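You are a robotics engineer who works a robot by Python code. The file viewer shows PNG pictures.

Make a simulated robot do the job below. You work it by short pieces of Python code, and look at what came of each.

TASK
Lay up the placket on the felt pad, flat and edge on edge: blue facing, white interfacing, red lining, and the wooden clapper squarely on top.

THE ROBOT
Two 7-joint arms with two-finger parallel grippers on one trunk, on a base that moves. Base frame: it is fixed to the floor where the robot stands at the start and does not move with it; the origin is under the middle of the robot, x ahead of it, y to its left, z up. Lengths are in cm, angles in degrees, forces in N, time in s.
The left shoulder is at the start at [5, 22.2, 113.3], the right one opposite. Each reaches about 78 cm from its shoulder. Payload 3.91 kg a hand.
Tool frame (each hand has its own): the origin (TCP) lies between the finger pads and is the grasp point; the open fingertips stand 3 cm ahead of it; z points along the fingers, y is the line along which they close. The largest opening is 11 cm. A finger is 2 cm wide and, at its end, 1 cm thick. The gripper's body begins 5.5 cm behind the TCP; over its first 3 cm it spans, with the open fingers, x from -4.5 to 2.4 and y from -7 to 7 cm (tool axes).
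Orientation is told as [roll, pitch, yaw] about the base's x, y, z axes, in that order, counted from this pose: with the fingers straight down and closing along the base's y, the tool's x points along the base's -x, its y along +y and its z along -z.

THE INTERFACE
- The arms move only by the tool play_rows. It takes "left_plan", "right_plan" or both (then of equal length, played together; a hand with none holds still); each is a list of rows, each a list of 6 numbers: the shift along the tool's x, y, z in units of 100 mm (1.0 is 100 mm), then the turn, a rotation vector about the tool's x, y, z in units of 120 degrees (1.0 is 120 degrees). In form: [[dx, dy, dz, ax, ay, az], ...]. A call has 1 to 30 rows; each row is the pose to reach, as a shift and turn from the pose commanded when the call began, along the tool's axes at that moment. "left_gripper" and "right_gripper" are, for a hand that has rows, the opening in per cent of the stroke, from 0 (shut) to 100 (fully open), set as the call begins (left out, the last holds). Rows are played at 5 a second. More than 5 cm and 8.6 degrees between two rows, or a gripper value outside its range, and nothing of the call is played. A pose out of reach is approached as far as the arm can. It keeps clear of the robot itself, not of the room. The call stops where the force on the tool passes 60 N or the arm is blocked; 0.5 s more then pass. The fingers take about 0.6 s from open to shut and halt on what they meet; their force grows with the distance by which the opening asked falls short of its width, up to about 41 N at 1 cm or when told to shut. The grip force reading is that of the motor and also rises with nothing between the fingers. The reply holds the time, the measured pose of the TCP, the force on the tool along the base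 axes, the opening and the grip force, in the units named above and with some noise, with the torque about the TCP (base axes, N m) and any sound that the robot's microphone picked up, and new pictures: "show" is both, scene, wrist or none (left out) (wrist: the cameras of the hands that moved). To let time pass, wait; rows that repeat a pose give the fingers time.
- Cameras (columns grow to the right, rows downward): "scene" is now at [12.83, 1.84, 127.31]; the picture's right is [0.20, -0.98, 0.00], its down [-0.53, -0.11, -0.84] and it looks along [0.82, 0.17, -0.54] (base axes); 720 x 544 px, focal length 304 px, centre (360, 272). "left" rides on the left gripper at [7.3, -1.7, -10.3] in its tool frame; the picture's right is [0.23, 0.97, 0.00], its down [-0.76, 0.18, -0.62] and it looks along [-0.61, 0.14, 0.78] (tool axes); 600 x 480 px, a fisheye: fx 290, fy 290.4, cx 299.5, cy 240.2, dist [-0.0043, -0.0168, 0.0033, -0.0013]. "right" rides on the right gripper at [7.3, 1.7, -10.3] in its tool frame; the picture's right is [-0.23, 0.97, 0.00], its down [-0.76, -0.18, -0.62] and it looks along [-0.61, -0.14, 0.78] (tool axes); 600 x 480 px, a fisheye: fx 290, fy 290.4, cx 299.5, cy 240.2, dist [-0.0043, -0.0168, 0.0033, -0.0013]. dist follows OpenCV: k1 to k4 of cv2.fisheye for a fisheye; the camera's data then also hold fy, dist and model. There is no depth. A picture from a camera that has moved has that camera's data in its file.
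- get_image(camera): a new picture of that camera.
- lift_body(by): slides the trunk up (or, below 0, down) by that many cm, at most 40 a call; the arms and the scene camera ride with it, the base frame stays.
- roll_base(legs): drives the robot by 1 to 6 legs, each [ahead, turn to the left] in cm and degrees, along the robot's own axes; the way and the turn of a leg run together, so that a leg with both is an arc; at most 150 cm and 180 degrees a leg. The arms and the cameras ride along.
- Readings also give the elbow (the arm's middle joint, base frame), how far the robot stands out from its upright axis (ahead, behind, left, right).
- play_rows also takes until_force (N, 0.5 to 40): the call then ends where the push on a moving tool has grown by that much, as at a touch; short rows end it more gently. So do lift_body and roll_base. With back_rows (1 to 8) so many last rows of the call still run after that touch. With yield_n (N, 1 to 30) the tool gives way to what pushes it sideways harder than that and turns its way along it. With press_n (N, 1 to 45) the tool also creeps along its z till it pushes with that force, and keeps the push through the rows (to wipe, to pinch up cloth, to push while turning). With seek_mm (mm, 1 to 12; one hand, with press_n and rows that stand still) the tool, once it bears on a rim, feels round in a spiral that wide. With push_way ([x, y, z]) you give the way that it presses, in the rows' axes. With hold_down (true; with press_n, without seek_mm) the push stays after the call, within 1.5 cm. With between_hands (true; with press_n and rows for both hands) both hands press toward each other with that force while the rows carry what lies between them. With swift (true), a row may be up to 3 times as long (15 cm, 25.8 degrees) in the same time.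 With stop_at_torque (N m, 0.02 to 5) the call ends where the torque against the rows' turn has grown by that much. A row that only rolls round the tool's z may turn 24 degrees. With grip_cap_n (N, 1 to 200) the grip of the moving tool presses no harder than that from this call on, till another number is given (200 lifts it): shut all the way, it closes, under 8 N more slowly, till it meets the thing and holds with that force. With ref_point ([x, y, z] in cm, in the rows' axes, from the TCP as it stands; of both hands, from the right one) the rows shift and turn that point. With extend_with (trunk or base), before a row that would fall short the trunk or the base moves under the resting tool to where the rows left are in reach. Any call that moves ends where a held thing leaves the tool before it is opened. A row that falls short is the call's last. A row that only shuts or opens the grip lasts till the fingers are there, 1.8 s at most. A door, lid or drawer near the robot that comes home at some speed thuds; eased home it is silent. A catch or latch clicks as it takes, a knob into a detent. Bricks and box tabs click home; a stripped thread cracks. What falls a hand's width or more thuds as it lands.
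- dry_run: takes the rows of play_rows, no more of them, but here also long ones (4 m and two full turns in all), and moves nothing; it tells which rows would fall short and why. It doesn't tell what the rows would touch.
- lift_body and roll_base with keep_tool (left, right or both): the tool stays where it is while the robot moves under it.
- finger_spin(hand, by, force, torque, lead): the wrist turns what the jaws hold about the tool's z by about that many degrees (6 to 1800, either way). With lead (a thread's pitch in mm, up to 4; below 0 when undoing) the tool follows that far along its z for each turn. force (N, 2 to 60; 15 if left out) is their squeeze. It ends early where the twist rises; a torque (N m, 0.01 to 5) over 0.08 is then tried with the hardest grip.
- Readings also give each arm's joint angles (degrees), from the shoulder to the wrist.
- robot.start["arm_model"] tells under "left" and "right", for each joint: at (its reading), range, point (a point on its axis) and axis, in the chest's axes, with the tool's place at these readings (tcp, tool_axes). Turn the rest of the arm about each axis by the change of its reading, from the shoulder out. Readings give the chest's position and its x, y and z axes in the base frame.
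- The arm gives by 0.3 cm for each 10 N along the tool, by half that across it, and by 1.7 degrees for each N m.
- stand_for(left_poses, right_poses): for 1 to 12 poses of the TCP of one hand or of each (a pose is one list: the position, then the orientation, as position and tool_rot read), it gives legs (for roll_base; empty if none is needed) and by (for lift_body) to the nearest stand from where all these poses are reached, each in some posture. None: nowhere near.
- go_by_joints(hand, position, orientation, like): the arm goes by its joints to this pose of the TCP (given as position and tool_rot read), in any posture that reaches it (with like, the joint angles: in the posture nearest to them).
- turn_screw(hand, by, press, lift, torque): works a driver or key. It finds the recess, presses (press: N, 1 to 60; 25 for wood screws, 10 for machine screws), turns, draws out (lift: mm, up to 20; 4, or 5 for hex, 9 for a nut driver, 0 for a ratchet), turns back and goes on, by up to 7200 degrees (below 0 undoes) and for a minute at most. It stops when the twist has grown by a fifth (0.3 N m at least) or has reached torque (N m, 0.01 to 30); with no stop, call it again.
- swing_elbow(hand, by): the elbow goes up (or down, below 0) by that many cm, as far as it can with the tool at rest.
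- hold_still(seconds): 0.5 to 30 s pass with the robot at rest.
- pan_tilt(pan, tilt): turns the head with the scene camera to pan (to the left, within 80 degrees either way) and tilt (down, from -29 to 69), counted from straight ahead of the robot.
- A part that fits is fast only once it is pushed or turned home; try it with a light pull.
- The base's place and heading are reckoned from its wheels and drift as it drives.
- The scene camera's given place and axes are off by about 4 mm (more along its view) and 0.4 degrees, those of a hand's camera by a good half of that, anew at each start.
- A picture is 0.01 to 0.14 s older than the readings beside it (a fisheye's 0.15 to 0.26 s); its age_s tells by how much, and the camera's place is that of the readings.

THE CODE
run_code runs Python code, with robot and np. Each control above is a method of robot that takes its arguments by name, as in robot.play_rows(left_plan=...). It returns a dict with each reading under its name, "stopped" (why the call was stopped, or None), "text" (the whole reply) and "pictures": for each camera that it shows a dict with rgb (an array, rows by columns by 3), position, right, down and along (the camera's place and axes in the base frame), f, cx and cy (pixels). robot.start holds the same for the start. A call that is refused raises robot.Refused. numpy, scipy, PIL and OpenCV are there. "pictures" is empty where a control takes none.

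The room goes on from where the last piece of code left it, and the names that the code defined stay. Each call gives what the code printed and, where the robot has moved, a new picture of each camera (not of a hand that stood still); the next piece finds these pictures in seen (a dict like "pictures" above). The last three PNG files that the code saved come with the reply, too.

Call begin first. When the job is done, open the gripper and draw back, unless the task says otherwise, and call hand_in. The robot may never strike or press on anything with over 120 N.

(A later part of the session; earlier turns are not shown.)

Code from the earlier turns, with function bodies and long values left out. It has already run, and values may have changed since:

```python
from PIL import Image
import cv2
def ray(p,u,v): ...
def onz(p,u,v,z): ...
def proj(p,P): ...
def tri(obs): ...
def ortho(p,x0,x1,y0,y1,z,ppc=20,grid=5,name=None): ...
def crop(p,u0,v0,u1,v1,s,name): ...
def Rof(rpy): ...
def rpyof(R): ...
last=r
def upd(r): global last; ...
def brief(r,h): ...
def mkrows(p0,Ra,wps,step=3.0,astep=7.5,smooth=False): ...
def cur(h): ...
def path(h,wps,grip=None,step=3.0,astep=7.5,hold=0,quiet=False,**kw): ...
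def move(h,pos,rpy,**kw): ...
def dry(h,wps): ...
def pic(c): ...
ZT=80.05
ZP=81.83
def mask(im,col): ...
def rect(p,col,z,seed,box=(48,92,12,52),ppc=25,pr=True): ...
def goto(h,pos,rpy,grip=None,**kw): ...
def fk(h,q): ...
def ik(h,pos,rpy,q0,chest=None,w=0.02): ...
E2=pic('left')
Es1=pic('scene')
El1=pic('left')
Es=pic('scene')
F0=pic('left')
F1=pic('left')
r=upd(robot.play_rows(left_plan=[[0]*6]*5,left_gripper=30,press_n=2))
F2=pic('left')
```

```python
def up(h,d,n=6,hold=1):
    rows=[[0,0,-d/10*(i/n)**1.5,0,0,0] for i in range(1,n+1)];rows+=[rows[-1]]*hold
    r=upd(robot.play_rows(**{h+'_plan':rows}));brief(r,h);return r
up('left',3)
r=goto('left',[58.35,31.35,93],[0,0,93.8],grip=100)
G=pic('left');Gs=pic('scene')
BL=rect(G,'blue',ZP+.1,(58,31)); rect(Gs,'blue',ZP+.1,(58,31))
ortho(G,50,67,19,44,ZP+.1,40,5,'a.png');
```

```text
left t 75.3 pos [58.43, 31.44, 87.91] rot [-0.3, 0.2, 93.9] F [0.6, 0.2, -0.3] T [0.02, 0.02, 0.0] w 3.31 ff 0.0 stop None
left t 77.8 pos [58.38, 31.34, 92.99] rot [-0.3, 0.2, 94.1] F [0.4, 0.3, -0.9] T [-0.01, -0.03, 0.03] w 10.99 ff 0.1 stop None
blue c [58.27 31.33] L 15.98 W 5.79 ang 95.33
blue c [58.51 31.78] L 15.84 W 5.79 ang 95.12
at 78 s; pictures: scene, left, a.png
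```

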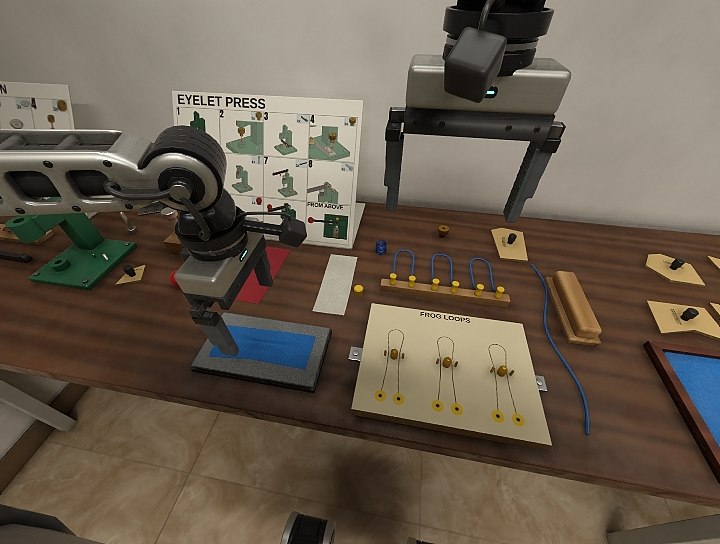

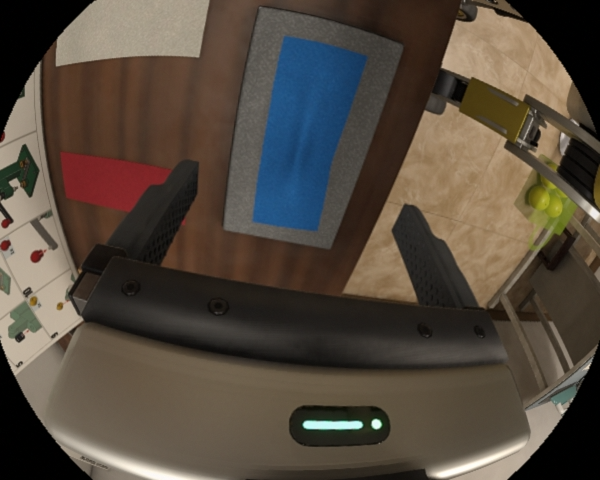

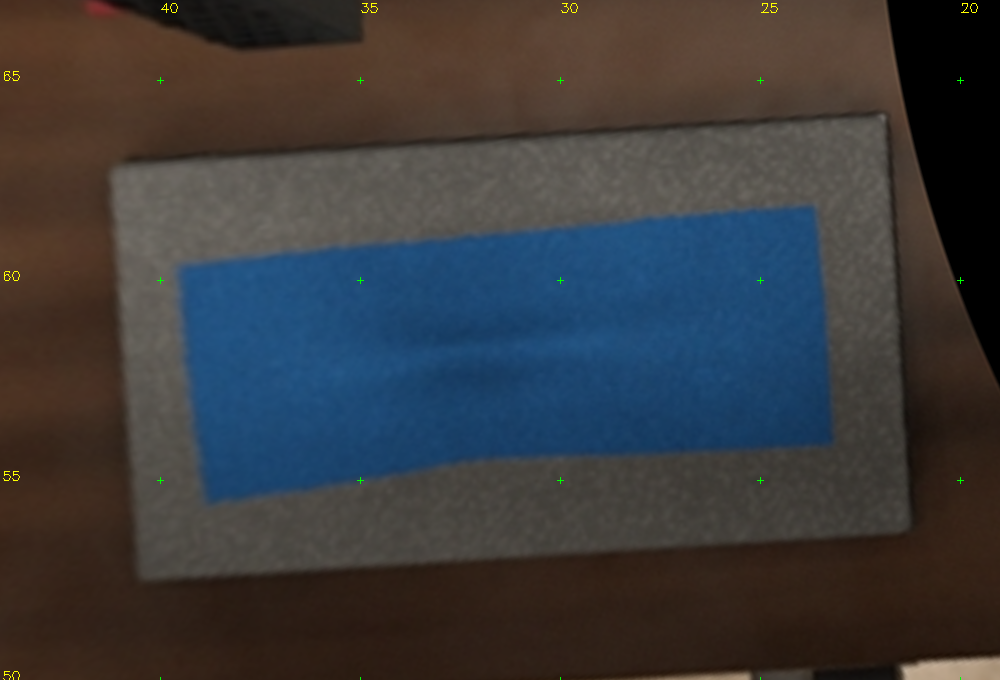

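```python
r=goto('left',[58.35,31.6,86.2],[0,0,95],grip=26)
r=move('left',[58.35,31.6,85.1],[0,0,95],step=0.3)
r=upd(robot.play_rows(left_plan=[[0]*6]*6,press_n=2.5)); brief(r,'left'); print(r.get('left_mean force'))
F0=pic('left')
r=upd(robot.play_rows(left_plan=[[0]*6]*4,left_gripper=31,press_n=2)); brief(r,'left'); print(r.get('left_mean force'))
F1=pic('left')
r=upd(robot.play_rows(left_plan=[[0]*6]*4,left_gripper=36,press_n=2)); brief(r,'left'); print(r.get('left_mean force'))
F2=pic('left')
Image.fromarray(np.hstack([F0['rgb'][0:320,180:480],F1['rgb'][0:320,180:480],F2['rgb'][0:320,180:480]])).resize((1800,640),Image.BICUBIC).save('b.png')
up('left',3)
r=goto('left',[58.35,31.35,93],[0,0,93.8],grip=100)
G=pic('left');Gs=pic('scene')
BL=rect(G,'blue',ZP+.1,(58,31)); rect(Gs,'blue',ZP+.1,(58,31))
ortho(G,50,67,19,44,ZP+.1,40,5,'a.png');
```

```text
left t 80.3 pos [58.09, 31.63, 86.15] rot [-0.2, 0.1, 95.3] F [0.0, -0.4, 0.9] T [-0.01, 0.01, -0.02] w 2.86 ff 0.0 stop None
left t 81.6 pos [58.43, 31.61, 85.01] rot [0.4, -0.1, 95.0] F [-0.1, -0.2, 0.4] T [-0.03, 0.01, 0.0] w 2.86 ff 0.0 stop None
left t 82.9 pos [58.37, 31.6, 85.02] rot [0.3, -0.1, 95.0] F [0.4, 0.2, 3.1] T [0.0, -0.02, -0.01] w 2.86 ff 0.0 stop None
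[0.02, 0.18, 1.67]
left t 84.1 pos [58.36, 31.59, 85.03] rot [0.3, -0.1, 95.0] F [0.1, 0.0, 0.7] T [0.04, -0.02, 0.05] w 3.37 ff 0.0 stop None
[-0.4, 0.43, 2.74]
left t 85.3 pos [58.35, 31.59, 85.02] rot [0.2, -0.1, 95.0] F [-0.4, 0.1, 2.4] T [0.04, -0.02, 0.0] w 3.95 ff 0.0 stop None
[-0.54, 0.36, 2.75]
left t 86.9 pos [58.38, 31.77, 87.91] rot [0.2, -0.1, 95.0] F [-0.4, 0.6, -0.7] T [-0.02, -0.01, 0.03] w 3.95 ff 0.0 stop None
left t 89.3 pos [58.28, 31.24, 93.11] rot [-0.1, 0.2, 93.7] F [0.1, 0.2, 0.3] T [-0.03, -0.01, 0.0] w 10.94 ff 0.2 stop None
blue c [58.6  31.41] L 16.08 W 5.90 ang 95.79
blue c [58.97 31.61] L 15.32 W 5.89 ang 95.30
at 89 s; pictures: scene, b.png, a.png
```

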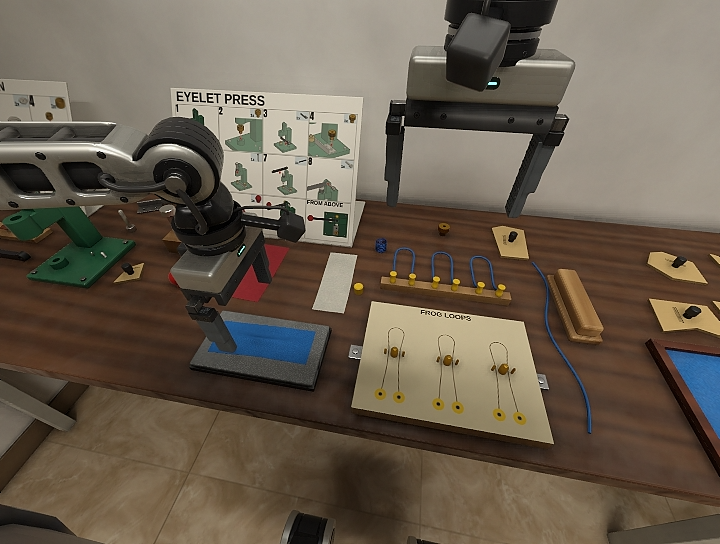

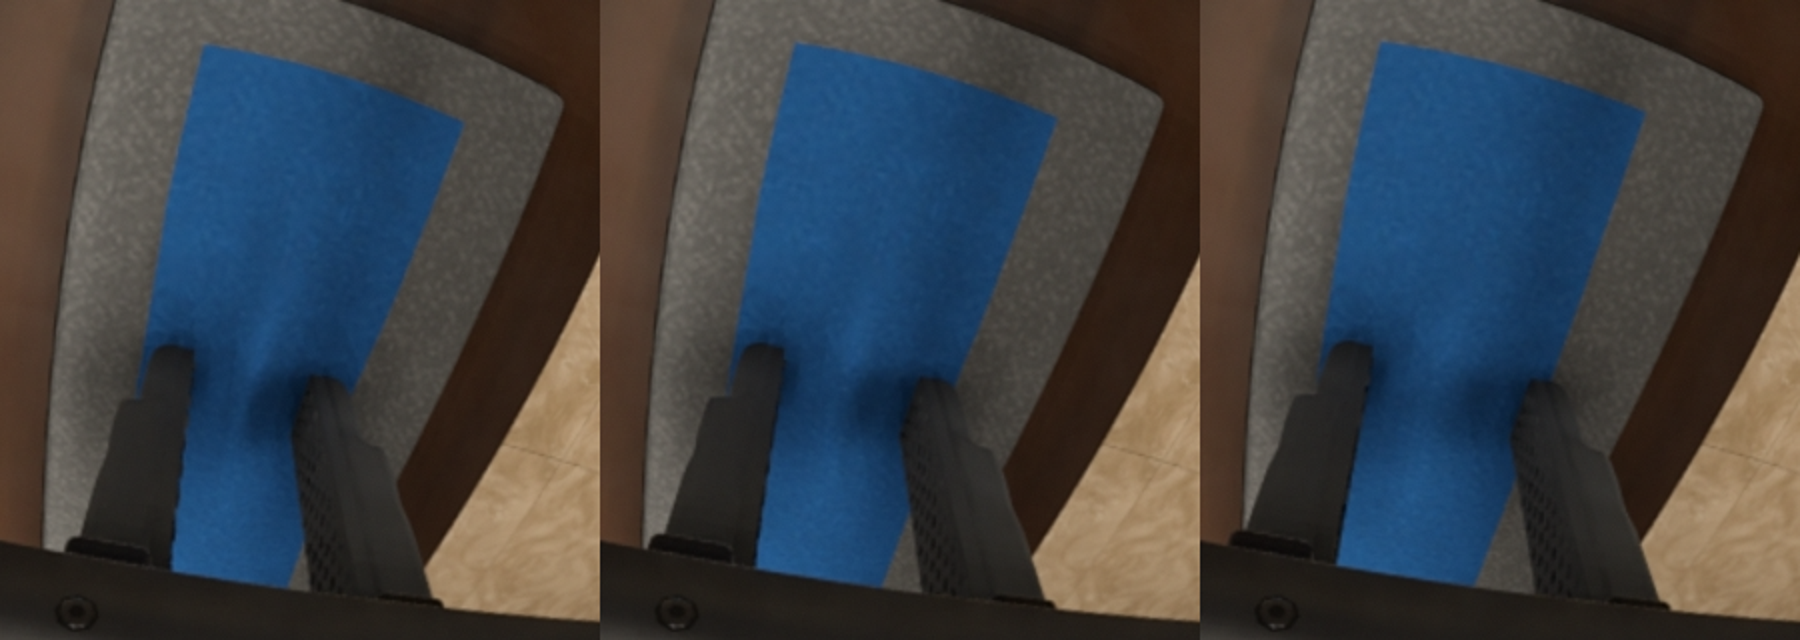

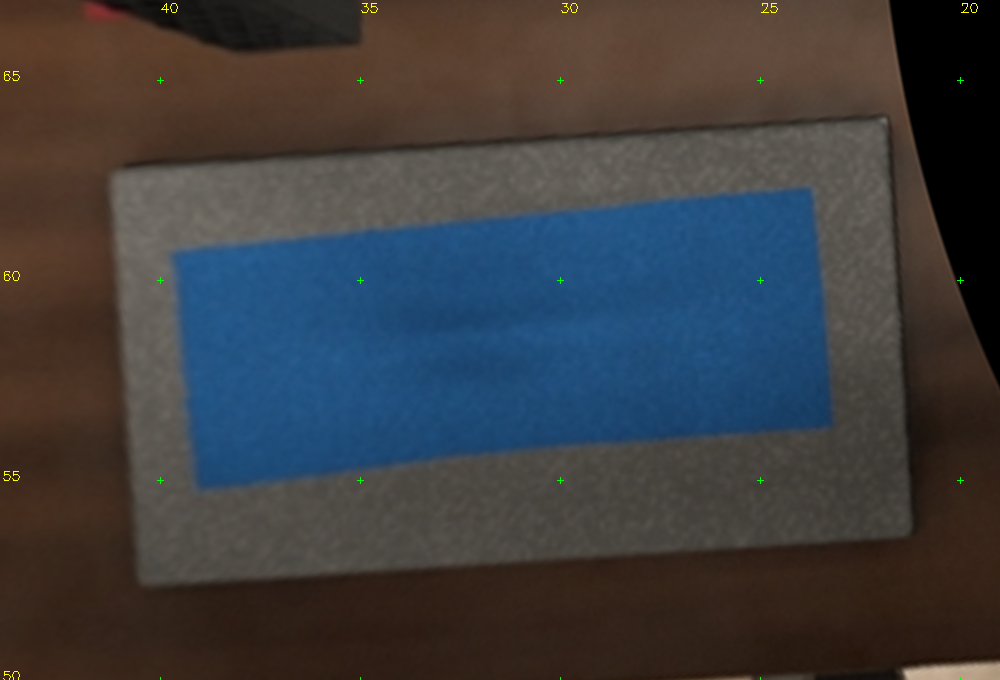

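```python
def widths(p,col,z,ce,a,pr=True):
    ppc=40;x0,x1,y0,y1=50,67,19,44
    m=mask(ortho(p,x0,x1,y0,y1,z,ppc,0),col)
    u=np.array([np.cos(np.radians(a)),np.sin(np.radians(a))]);v=np.array([u[1],-u[0]])
    out=[]
    for s in np.arange(-7,7.1,2/1.143):
        t=np.arange(-4.5,4.5,0.01);Q=ce+s*u+t[:,None]*v
        mm=m[((x1-Q[:,0])*ppc).astype(int),((y1-Q[:,1])*ppc).astype(int)]>0
        if mm.any(): out.append((s,t[mm].min(),t[mm].max()))
    out=np.array(out)
    if pr: print(' s',out[:,0].round(1),'\n near',out[:,1].round(2),'\n far',out[:,2].round(2),'\n w',(out[:,2]-out[:,1]).round(2))
    return out
widths(G,'blue',ZP+.1,BL[0],BL[3])
def pat(x,y,yaw,zt,F=8):
    move('left',[x,y,zt+1.6],[0,0,yaw],grip=0,hold=2,quiet=True)
    move('left',[x,y,zt+0.35],[0,0,yaw],step=0.4,quiet=True)
    r=upd(robot.play_rows(left_plan=[[0]*6]*8,press_n=F)); brief(r,'left')
    up('left',1.8,n=4,hold=0)
r=goto('left',[58.6,32,87],[0,0,95.8],grip=0)
for s in [0.6,-1.6,2.8]:
    pat(58.65-0.1*s,31.4+s,95.8,84.92)
r=goto('left',[58.35,31.35,93],[0,0,93.8],grip=100)
G=pic('left');Gs=pic('scene')
BL=rect(G,'blue',ZP+.1,(58,31)); widths(G,'blue',ZP+.1,BL[0],BL[3])
ortho(G,50,67,19,44,ZP+.1,40,5,'a.png');
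```

```text
s [-7.  -5.3 -3.5 -1.8 -0.   1.7  3.5  5.2  7. ] 
 near [-3.07 -3.02 -2.96 -2.89 -2.89 -2.88 -2.96 -3.01 -3.06] 
 far [2.93 2.98 2.98 2.96 2.98 2.96 2.96 2.96 2.96] 
 w [6.   6.   5.94 5.85 5.87 5.84 5.92 5.97 6.02]
left t 91.8 pos [58.69, 32.03, 87.01] rot [0.0, -0.1, 95.7] F [-0.1, -0.1, 0.3] T [-0.02, 0.01, 0.0] w 0.02 ff 28.2 stop None
left t 95.4 pos [58.63, 31.95, 84.88] rot [-0.3, 0.0, 95.7] F [-0.2, 1.9, 7.0] T [0.01, -0.01, -0.02] w 0.02 ff 28.0 stop None
left t 96.6 pos [58.49, 31.87, 86.32] rot [-0.1, -0.1, 95.7] F [-1.1, -0.1, -0.7] T [0.02, 0.0, 0.06] w 0.02 ff 28.9 stop None
left t 100.2 pos [58.92, 29.72, 84.97] rot [-0.3, 0.5, 95.7] F [-0.8, 1.5, 7.1] T [0.08, 0.06, -0.02] w 0.02 ff 28.5 stop None
left t 101.5 pos [58.75, 29.95, 86.46] rot [-0.2, 0.6, 95.7] F [0.4, 0.4, 0.2] T [-0.01, -0.01, -0.03] w 0.02 ff 28.1 stop None
left t 105.4 pos [58.5, 34.09, 84.8] rot [-0.2, -0.2, 95.7] F [-1.9, 2.8, 10.0] T [0.02, 0.12, 0.0] w 0.02 ff 27.9 stop None
left t 106.6 pos [58.56, 34.2, 86.52] rot [-0.1, -0.2, 95.7] F [-0.3, -0.5, 0.4] T [-0.01, 0.02, 0.0] w 0.02 ff 28.0 stop None
left t 109.5 pos [58.19, 31.38, 93.08] rot [-0.2, 0.3, 93.7] F [-0.6, 0.4, 0.2] T [-0.02, -0.07, 0.0] w 10.98 ff 0.0 stop None
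blue c [58.73 31.37] L 15.96 W 5.89 ang 95.70
 s [-7.  -5.3 -3.5 -1.8 -0.   1.7  3.5  5.2  7. ] 
 near [-3.03 -2.98 -2.96 -2.91 -2.91 -2.89 -2.96 -2.99 -3.04] 
 far [2.94 2.99 2.96 2.96 2.96 2.98 2.95 2.95 2.95] 
 w [5.97 5.97 5.92 5.87 5.87 5.87 5.91 5.94 5.99]
at 109 s; pictures: scene, a.png
```

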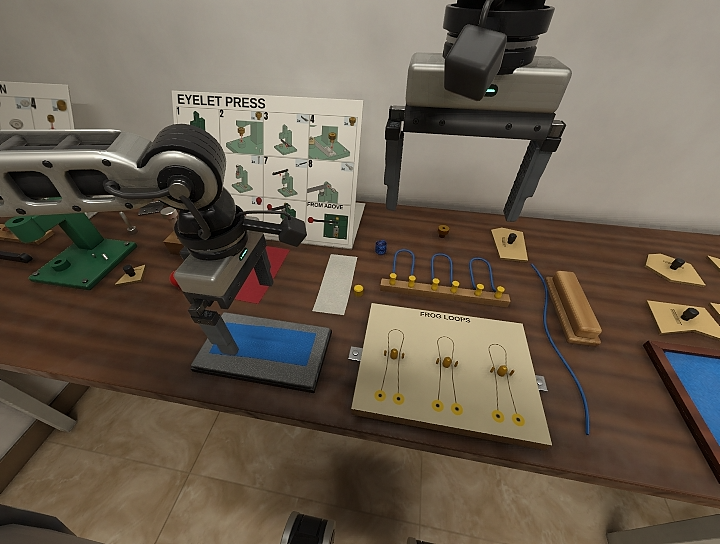

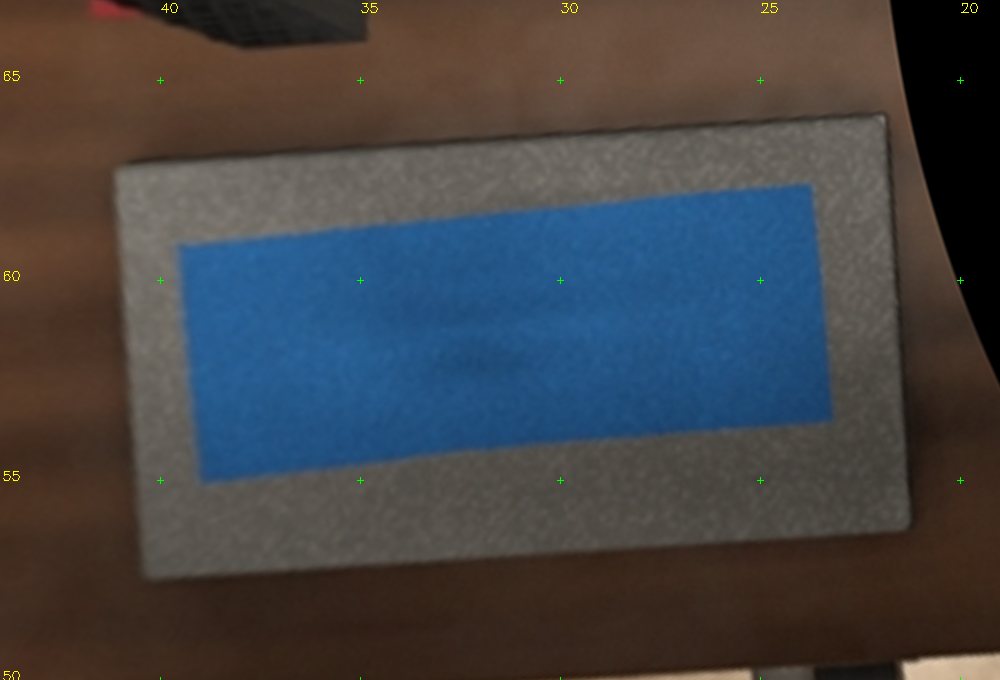

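```python
BLUE=BL; Gblue=G
r=path('left',[([62,30,94],[0,0,80]),([74,24.3,94],[0,0,5.6])],step=3,astep=7,hold=1,grip=30)
r=goto('left',[76.35,24.28,88],[0,0,5.6])
D=pic('left'); 
r=goto('left',[76.35,24.28,84.2],[0,0,5.6])
D2=pic('left')
ortho(D2,64,88,12,37,ZT+.1,40,5,'a.png');
def corners(p,col,z,seed,box,ppc=40):
    x0,x1,y0,y1=box
    m=mask(ortho(p,x0,x1,y0,y1,z,ppc,0),col); return m
rect(D,'white',ZT+.1,(70,24));rect(D2,'white',ZT+.1,(70,24))
```

```text
left t 112.5 pos [74.01, 24.3, 93.82] rot [0.0, 0.0, 5.4] F [0.2, 0.1, 0.1] T [-0.06, 0.01, 0.01] w 3.3 ff 0.0 stop None
left t 115.0 pos [76.43, 24.06, 87.94] rot [0.0, 0.0, 5.6] F [-0.9, -0.8, -0.1] T [-0.03, 0.02, 0.0] w 3.3 ff 0.1 stop None
left t 117.4 pos [76.15, 24.26, 84.13] rot [0.0, 0.0, 5.6] F [-0.1, 0.2, -0.2] T [-0.03, 0.01, 0.02] w 3.3 ff 0.1 stop None
white c [76.39 24.47] L 15.99 W 5.84 ang 5.63
white c [76.34 24.52] L 16.01 W 5.68 ang 6.31
at 117 s; pictures: scene, left, a.png
```

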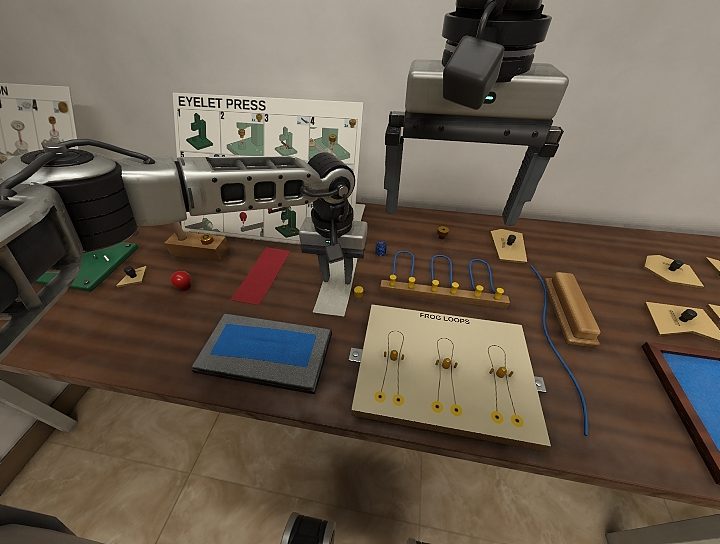

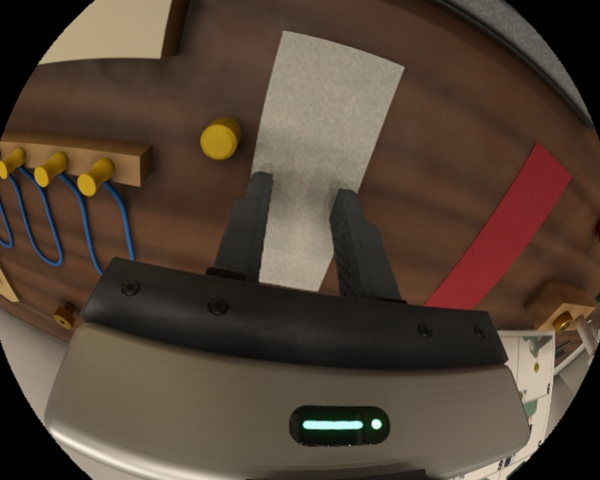

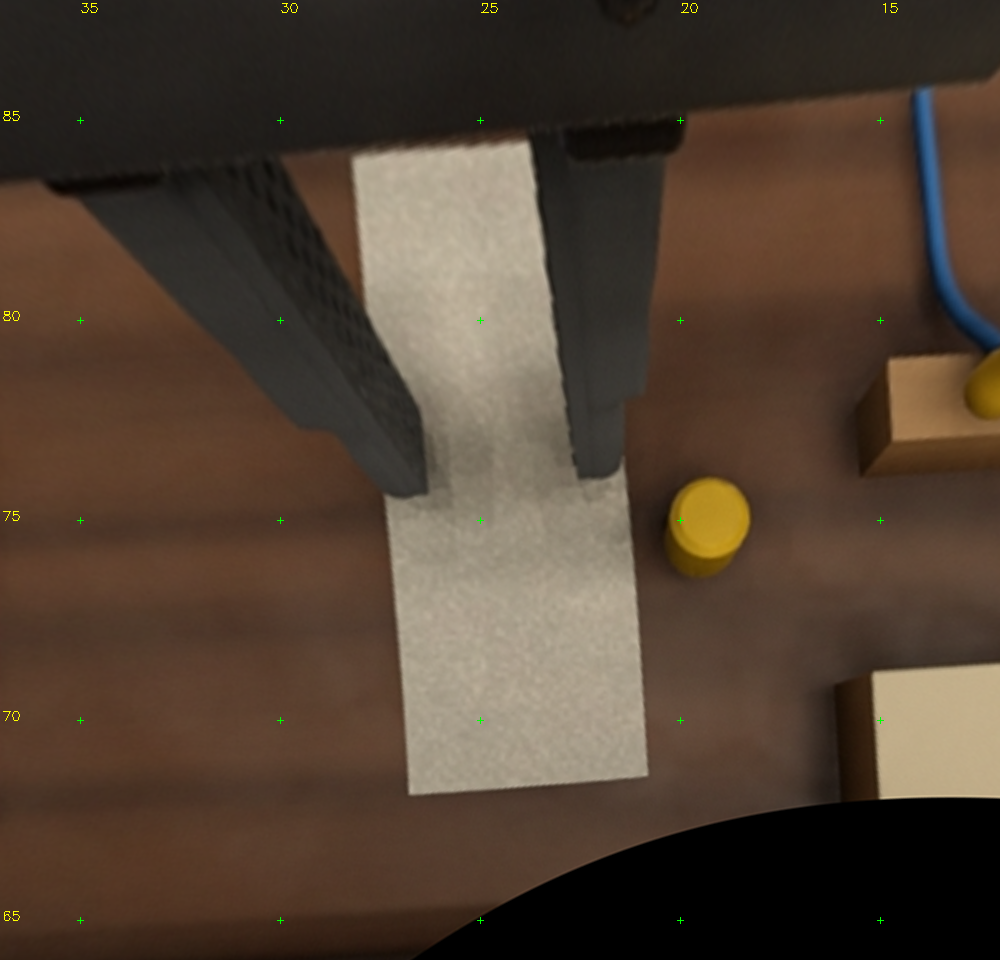

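```python
def toolview(p,r,h='left',dz=3.0,ppc=40,name=None,hx=10,hy=5):
    # plane at dz ahead of the TCP, in tool-aligned horizontal axes; image up = away from the camera
    c=np.array(r[h+'_position']);a=np.radians(r[h+'_tool_rot'][2])
    u=np.array([np.cos(a),np.sin(a),0]);v=np.array([-u[1],u[0],0])
    s=hx-(np.arange(2*hx*ppc)+.5)/ppc;t=hy-(np.arange(2*hy*ppc)+.5)/ppc
    Pn=c+np.array([0,0,-dz])+s[:,None,None]*u+t[None,:,None]*v
    uv=proj(p,Pn).astype(np.float32)
    im=cv2.remap(np.ascontiguousarray(p['rgb']),uv[...,0],uv[...,1],cv2.INTER_CUBIC).copy()
    for ss in (-8,-4,0,4,8):
        for tt in (-3,0,3):
            cv2.drawMarker(im,(int((hy-tt)*ppc),int((hx-ss)*ppc)),(0,255,0),cv2.MARKER_CROSS,11,1)
    if name: Image.fromarray(im).save(name)
    return im
r=move('left',[76.35,24.45,83.3],[0,0,5.5],step=0.25,hold=1)
r=upd(robot.play_rows(left_plan=[[0]*6]*8,press_n=6)); brief(r,'left'); print(r.get('left_mean force'))
W0=pic('left');rW0=r
toolview(W0,rW0,name='a.png');
```

```text
left t 118.5 pos [76.22, 24.41, 83.43] rot [0.0, 0.0, 5.6] F [0.7, -0.3, -0.4] T [0.01, 0.01, -0.03] w 3.3 ff 0.0 stop None
left t 120.3 pos [76.36, 24.32, 83.11] rot [0.0, -0.1, 5.6] F [-0.8, 0.3, 5.4] T [0.0, 0.04, 0.02] w 3.3 ff 0.0 stop None
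[-1.0, 0.5, 4.81]
at 120 s; pictures: scene, left, a.png
```

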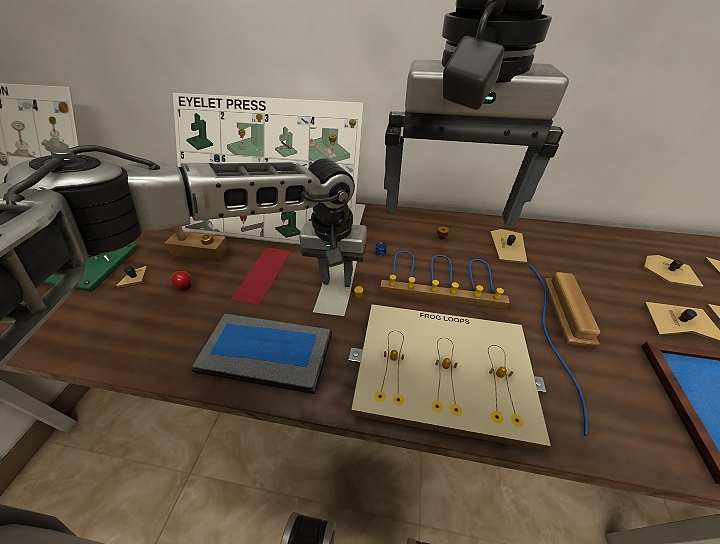

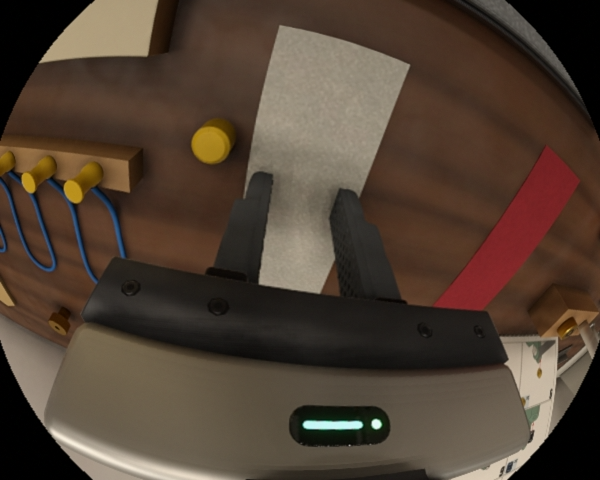

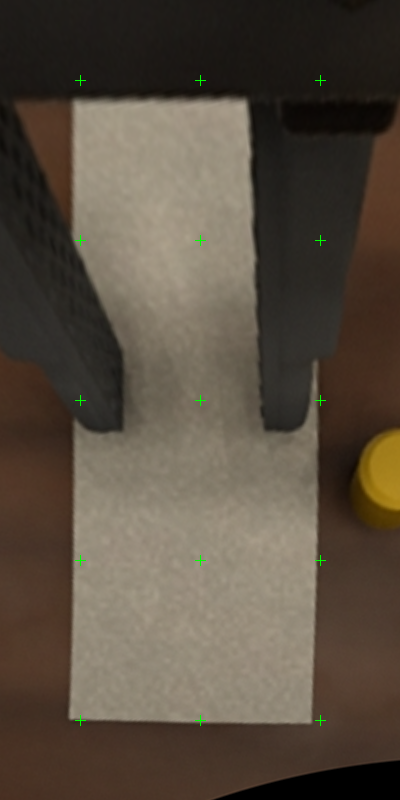

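```python
r=upd(robot.play_rows(left_plan=[[0]*6]*6,left_gripper=0,press_n=6)); brief(r,'left')
W1=pic('left');rW1=r
r=up('left',7,n=12,hold=2)
W2=pic('left');rW2=r
Image.fromarray(np.hstack([toolview(W0,rW0),toolview(W1,rW1),toolview(W2,rW2,dz=3.5)])).save('a.png')
crop(pic('scene'),270,200,400,330,6,'b.png')
```

```text
left t 122.6 pos [76.4, 24.32, 83.12] rot [-0.2, -0.2, 5.6] F [0.2, 1.2, 5.3] T [0.01, -0.04, 0.0] w 0.22 ff 40.5 stop None
left t 125.5 pos [76.19, 24.43, 89.89] rot [-0.2, 0.1, 5.6] F [0.0, 0.0, 0.0] T [-0.02, 0.04, -0.02] w 0.22 ff 41.2 stop None
at 126 s; pictures: scene, left, a.png, b.png
```

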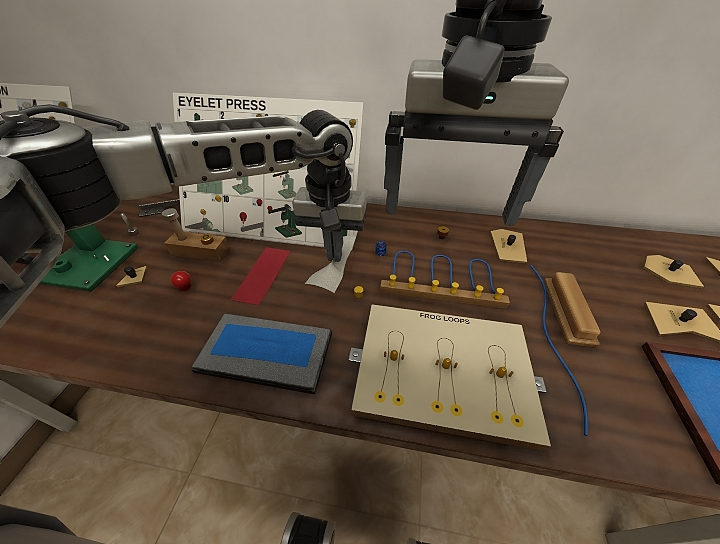

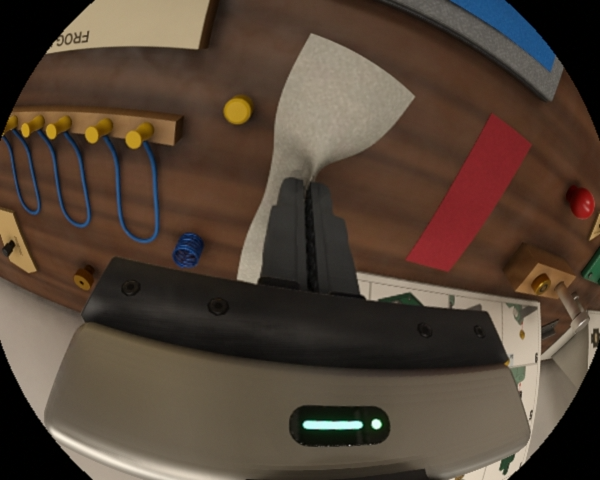

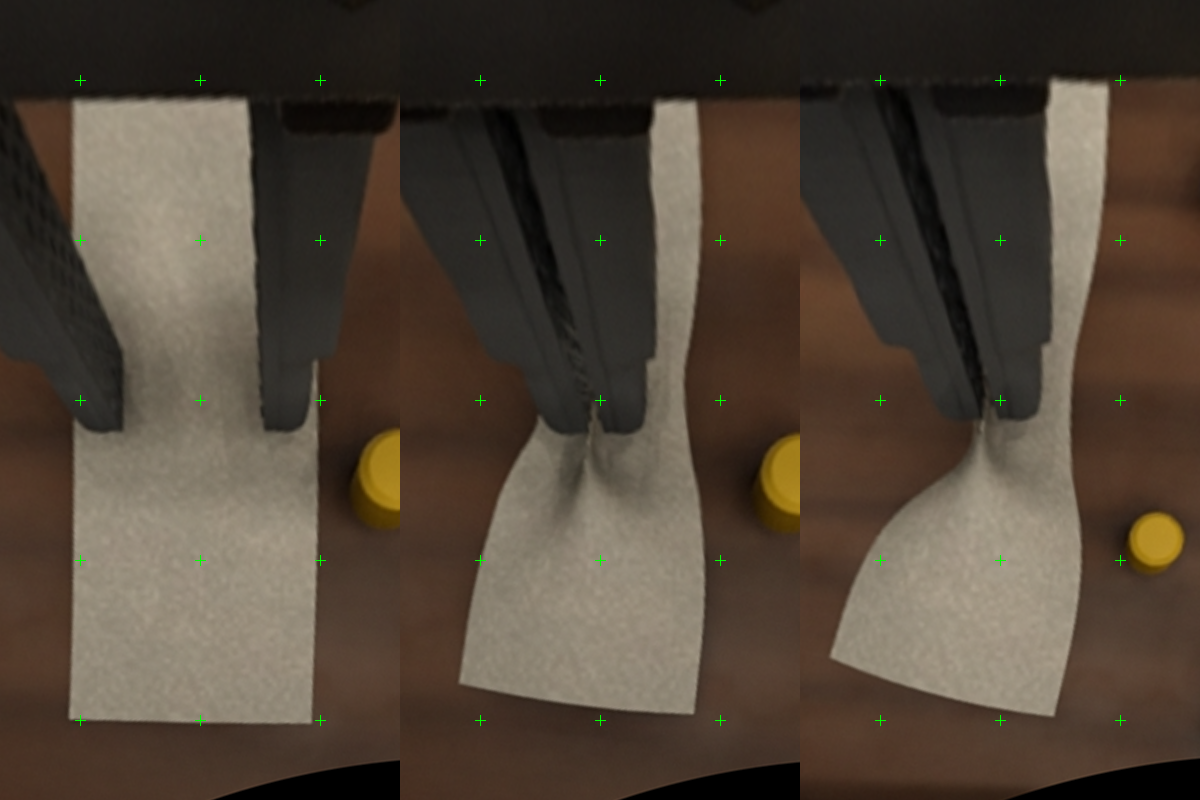

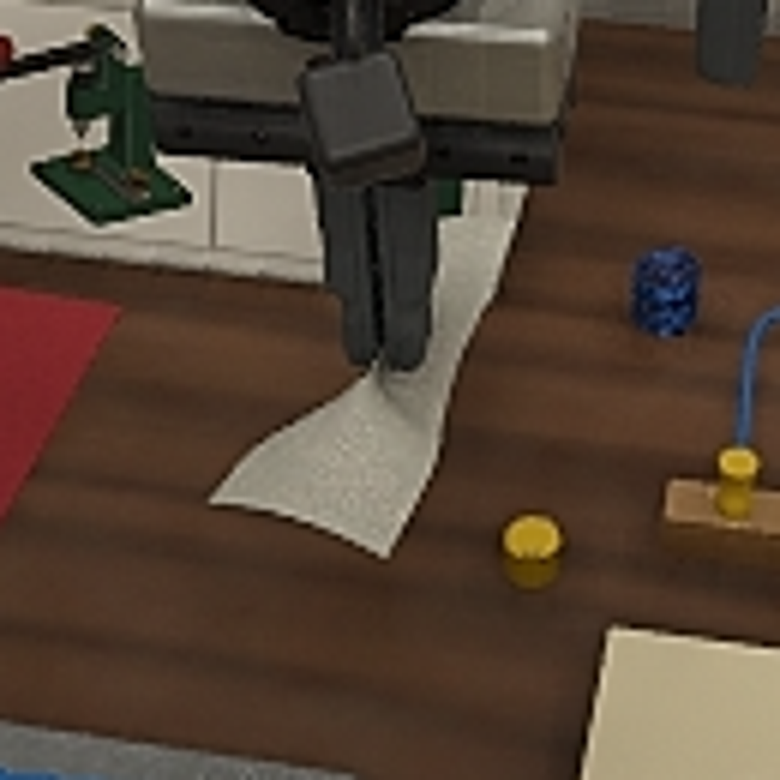

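```python
def down(h,d,n=8,hold=1):
    rows=[[0,0,d/10*(1-(1-i/n)**1.5),0,0,0] for i in range(1,n+1)];rows+=[rows[-1]]*hold
    r=upd(robot.play_rows(**{h+'_plan':rows}));brief(r,h);return r
def press(F,g=None,n=6,h='left'):
    kw={h+'_plan':[[0]*6]*n}
    if g is not None: kw[h+'_gripper']=g
    r=upd(robot.play_rows(press_n=F,**kw)); brief(r,h); return r
V=[]
r=down('left',last['left_position'][2]-84.3,n=10);V.append(toolview(pic('left'),r,dz=r['left_position'][2]-80.15))
r=down('left',r['left_position'][2]-83.35,n=6)
r=press(3,n=8);V.append(toolview(pic('left'),r))
r=press(3,15,4);V.append(toolview(pic('left'),r))
r=press(3,30,4);V.append(toolview(pic('left'),r))
Image.fromarray(np.hstack(V)).save('a.png')
```

```text
left t 127.8 pos [76.45, 24.45, 84.37] rot [-0.2, 0.1, 5.6] F [0.2, 0.5, -0.2] T [0.01, 0.01, 0.02] w 0.22 ff 41.3 stop None
left t 129.4 pos [76.26, 24.34, 83.21] rot [-0.2, 0.1, 5.6] F [-0.2, 0.3, 0.1] T [0.03, -0.04, -0.01] w 0.22 ff 40.5 stop None
left t 131.2 pos [76.47, 24.23, 83.18] rot [-0.2, 0.0, 5.6] F [0.7, 0.0, 2.4] T [-0.02, 0.0, -0.02] w 0.22 ff 41.2 stop None
left t 133.0 pos [76.47, 24.22, 83.16] rot [-0.2, -0.1, 5.6] F [-0.6, 1.0, 5.0] T [0.05, 0.02, 0.0] w 1.62 ff 0.2 stop None
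left t 138.8 pos [76.46, 24.19, 83.16] rot [-0.1, -0.1, 5.6] F [-0.8, -0.1, 1.8] T [0.03, 0.04, -0.04] w 3.32 ff 0.0 stop None
at 139 s; pictures: scene, left, a.png
```

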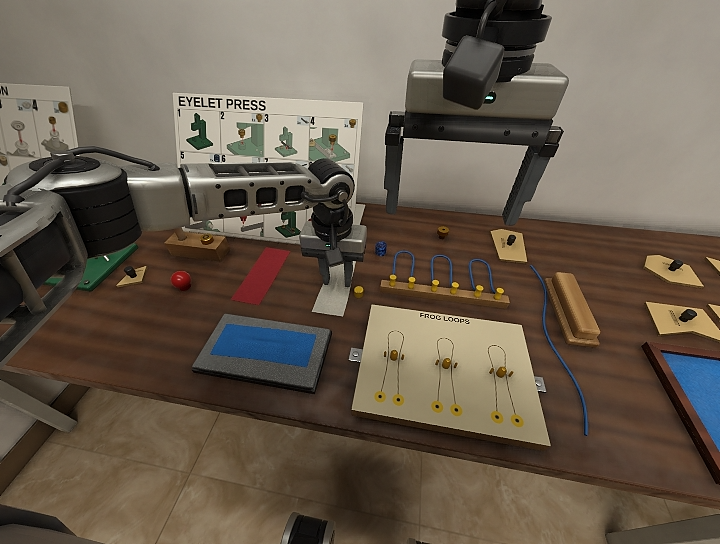

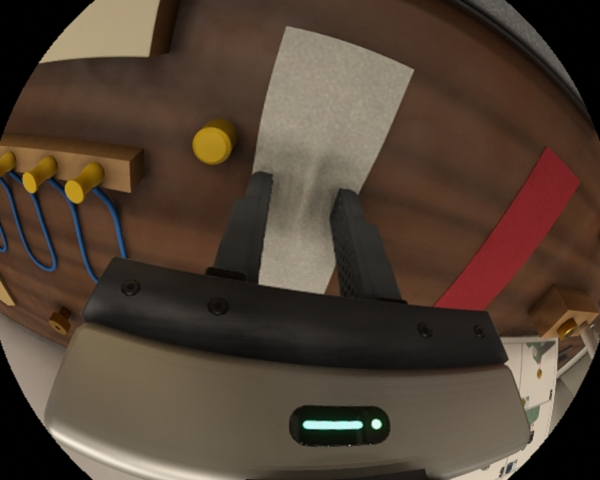

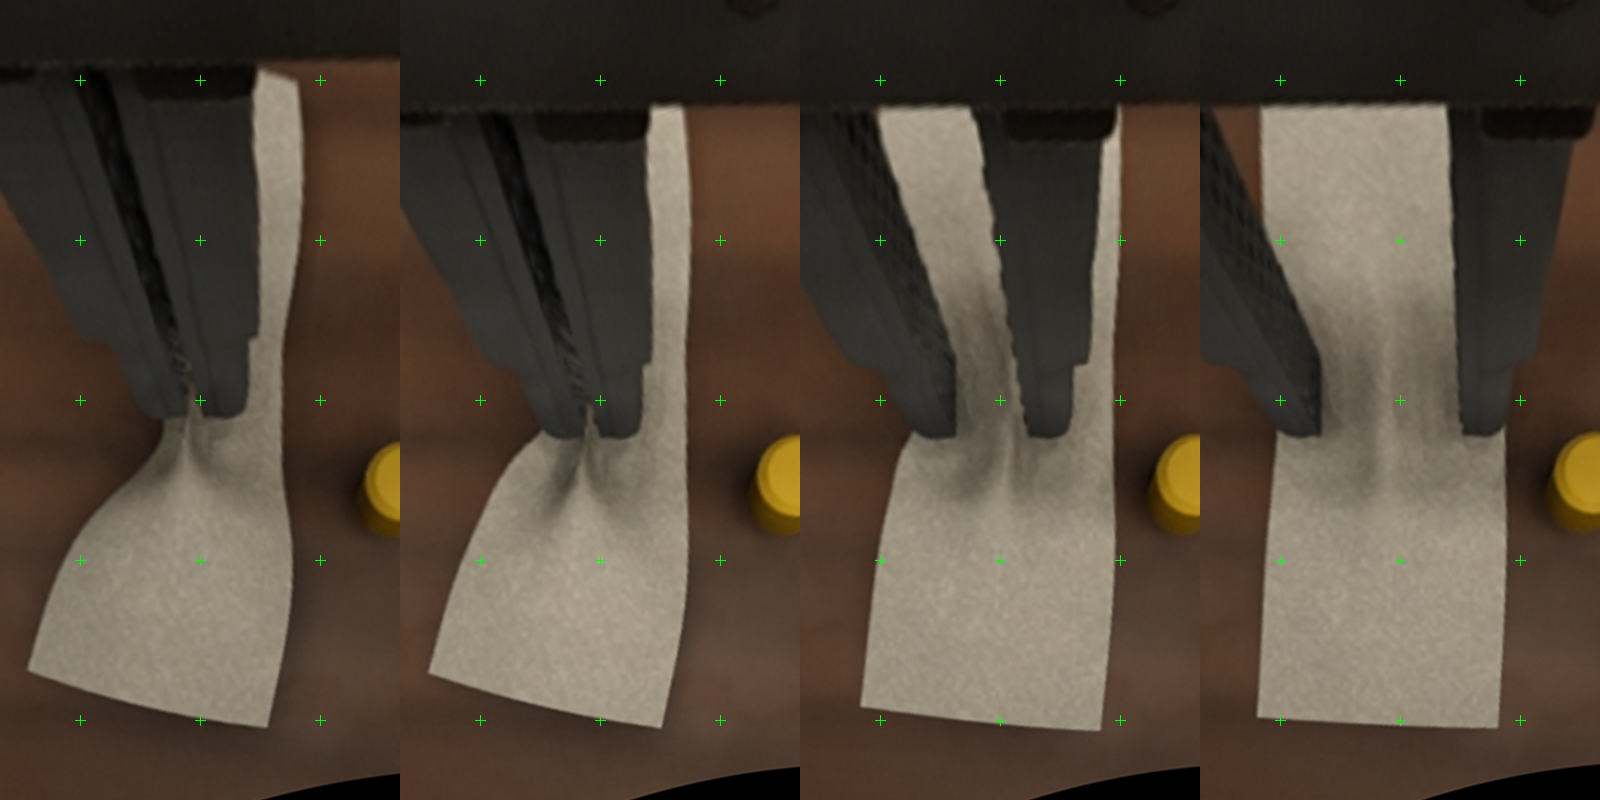

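```python
r=press(3,35,4);V=[toolview(pic('left'),r)]
r=up('left',3)
r=upd(robot.play_rows(left_plan=[[0]*6]*3,left_gripper=70))
p=pic('left');V.append(toolview(p,r,dz=r['left_position'][2]-80.15))
WH=rect(p,'white',ZT+.1,(70,24))
Image.fromarray(np.hstack(V)).save('a.png')
```

```text
left t 140.0 pos [76.45, 24.18, 83.16] rot [-0.1, -0.2, 5.7] F [-0.3, 0.5, 3.2] T [0.03, 0.01, 0.03] w 3.82 ff 0.0 stop None
left t 141.5 pos [76.31, 24.26, 85.94] rot [0.0, -0.1, 5.6] F [-0.5, -0.2, 0.0] T [0.0, -0.01, 0.02] w 3.82 ff 0.1 stop None
white c [71.88 24.34] L 7.14 W 5.75 ang 4.26
at 143 s; pictures: scene, left, a.png
```

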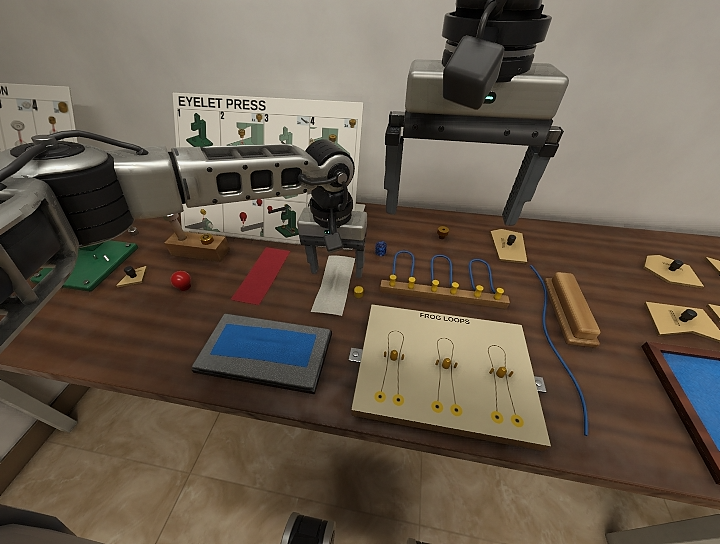

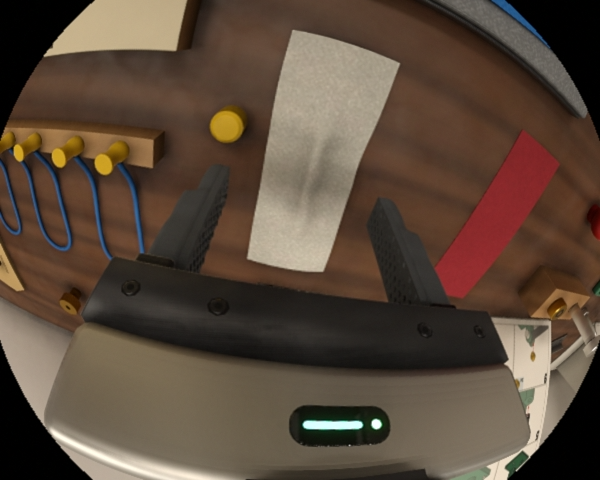

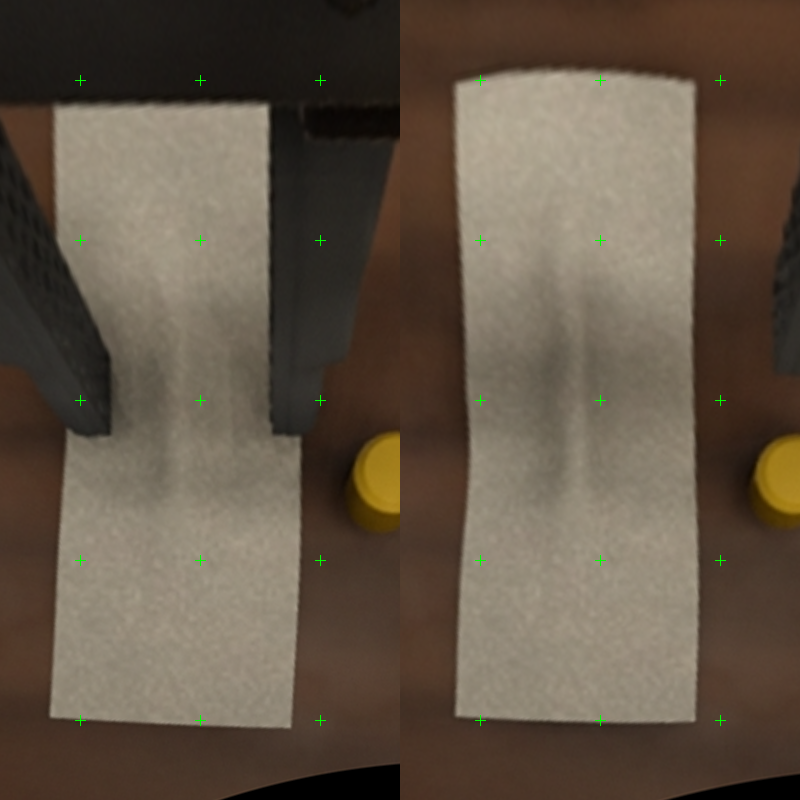

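```python
V=[toolview(pic('left'),r,dz=r['left_position'][2]-80.15)]
r=upd(robot.hold_still(seconds=15))
V.append(toolview(pic('left'),r,dz=r['left_position'][2]-80.15))
pat(76.3,24.85,5.6,83.12,F=12)
r=goto('left',[76.3,24.85,86],[0,0,5.6],grip=70)
V.append(toolview(pic('left'),r,dz=r['left_position'][2]-80.15))
Image.fromarray(np.hstack(V)).save('a.png')
```

```text
left t 161.0 pos [76.38, 24.84, 83.27] rot [-0.1, -0.2, 5.6] F [-1.5, 1.5, 11.5] T [0.07, 0.11, -0.03] w 0.0 ff 28.2 stop None
left t 162.2 pos [76.18, 24.73, 84.34] rot [-0.1, -0.1, 5.6] F [-0.1, 0.4, -0.1] T [-0.01, 0.0, 0.0] w 0.0 ff 28.1 stop None
left t 164.3 pos [76.4, 24.81, 86.07] rot [0.0, 0.4, 5.6] F [0.3, -0.1, 0.2] T [-0.02, 0.0, 0.02] w 7.67 ff 0.1 stop None
at 164 s; pictures: scene, left, a.png
```

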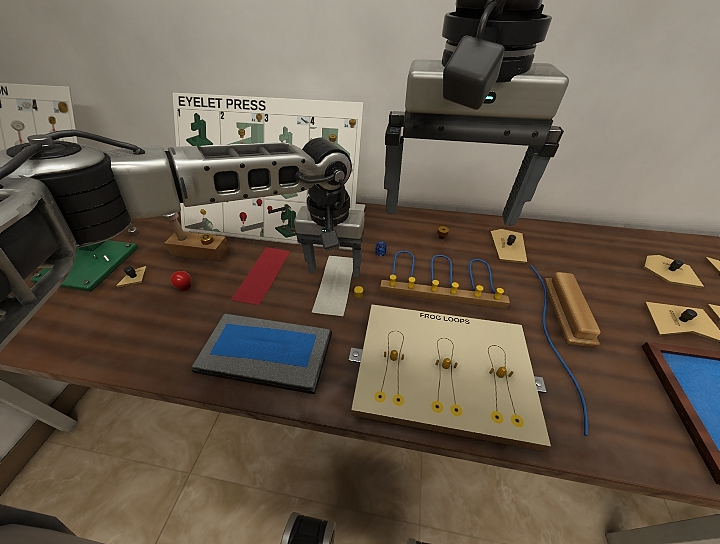

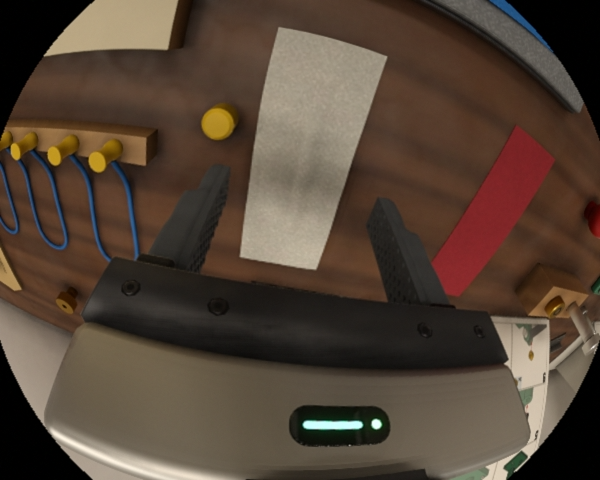

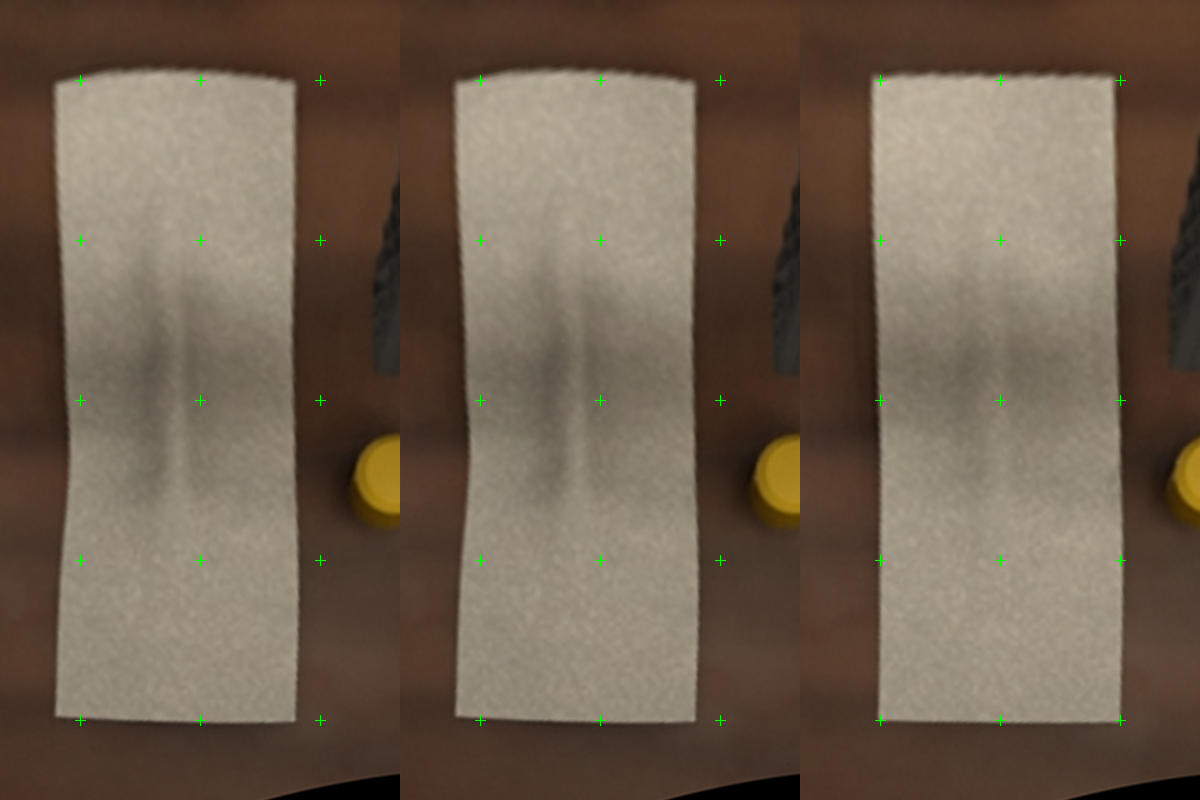

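```python
r=goto('left',[76.45,24.9,84.0],[0.1,0,6.2],grip=30)
r=down('left',r['left_position'][2]-83.3,n=4,hold=0)
r=press(8,n=8);V=[toolview(pic('left'),r)]
r=press(8,22,3);V.append(toolview(pic('left'),r))
r=press(8,12,3);V.append(toolview(pic('left'),r))
Image.fromarray(np.hstack(V)).save('a.png')
```

```text
left t 165.0 pos [76.41, 24.9, 83.94] rot [0.2, -0.1, 6.1] F [0.8, 0.0, -0.6] T [0.0, 0.0, -0.01] w 3.3 ff 0.1 stop None
left t 166.1 pos [76.43, 25.0, 83.19] rot [0.2, -0.1, 6.1] F [-0.6, 0.4, -0.2] T [-0.01, 0.04, 0.03] w 3.3 ff 0.1 stop None
left t 167.9 pos [76.59, 24.98, 83.1] rot [0.1, -0.1, 6.1] F [-1.0, -0.3, 7.1] T [-0.05, 0.05, -0.02] w 3.3 ff 0.0 stop None
left t 169.6 pos [76.58, 24.98, 83.1] rot [-0.1, -0.6, 6.6] F [0.8, -0.2, 8.1] T [-0.04, -0.02, -0.02] w 2.42 ff 1.2 stop None
left t 171.6 pos [76.6, 24.96, 83.1] rot [-0.2, -0.5, 6.5] F [0.4, 0.0, 8.6] T [0.01, 0.05, 0.0] w 1.25 ff 0.3 stop None
at 172 s; pictures: scene, left, a.png
```

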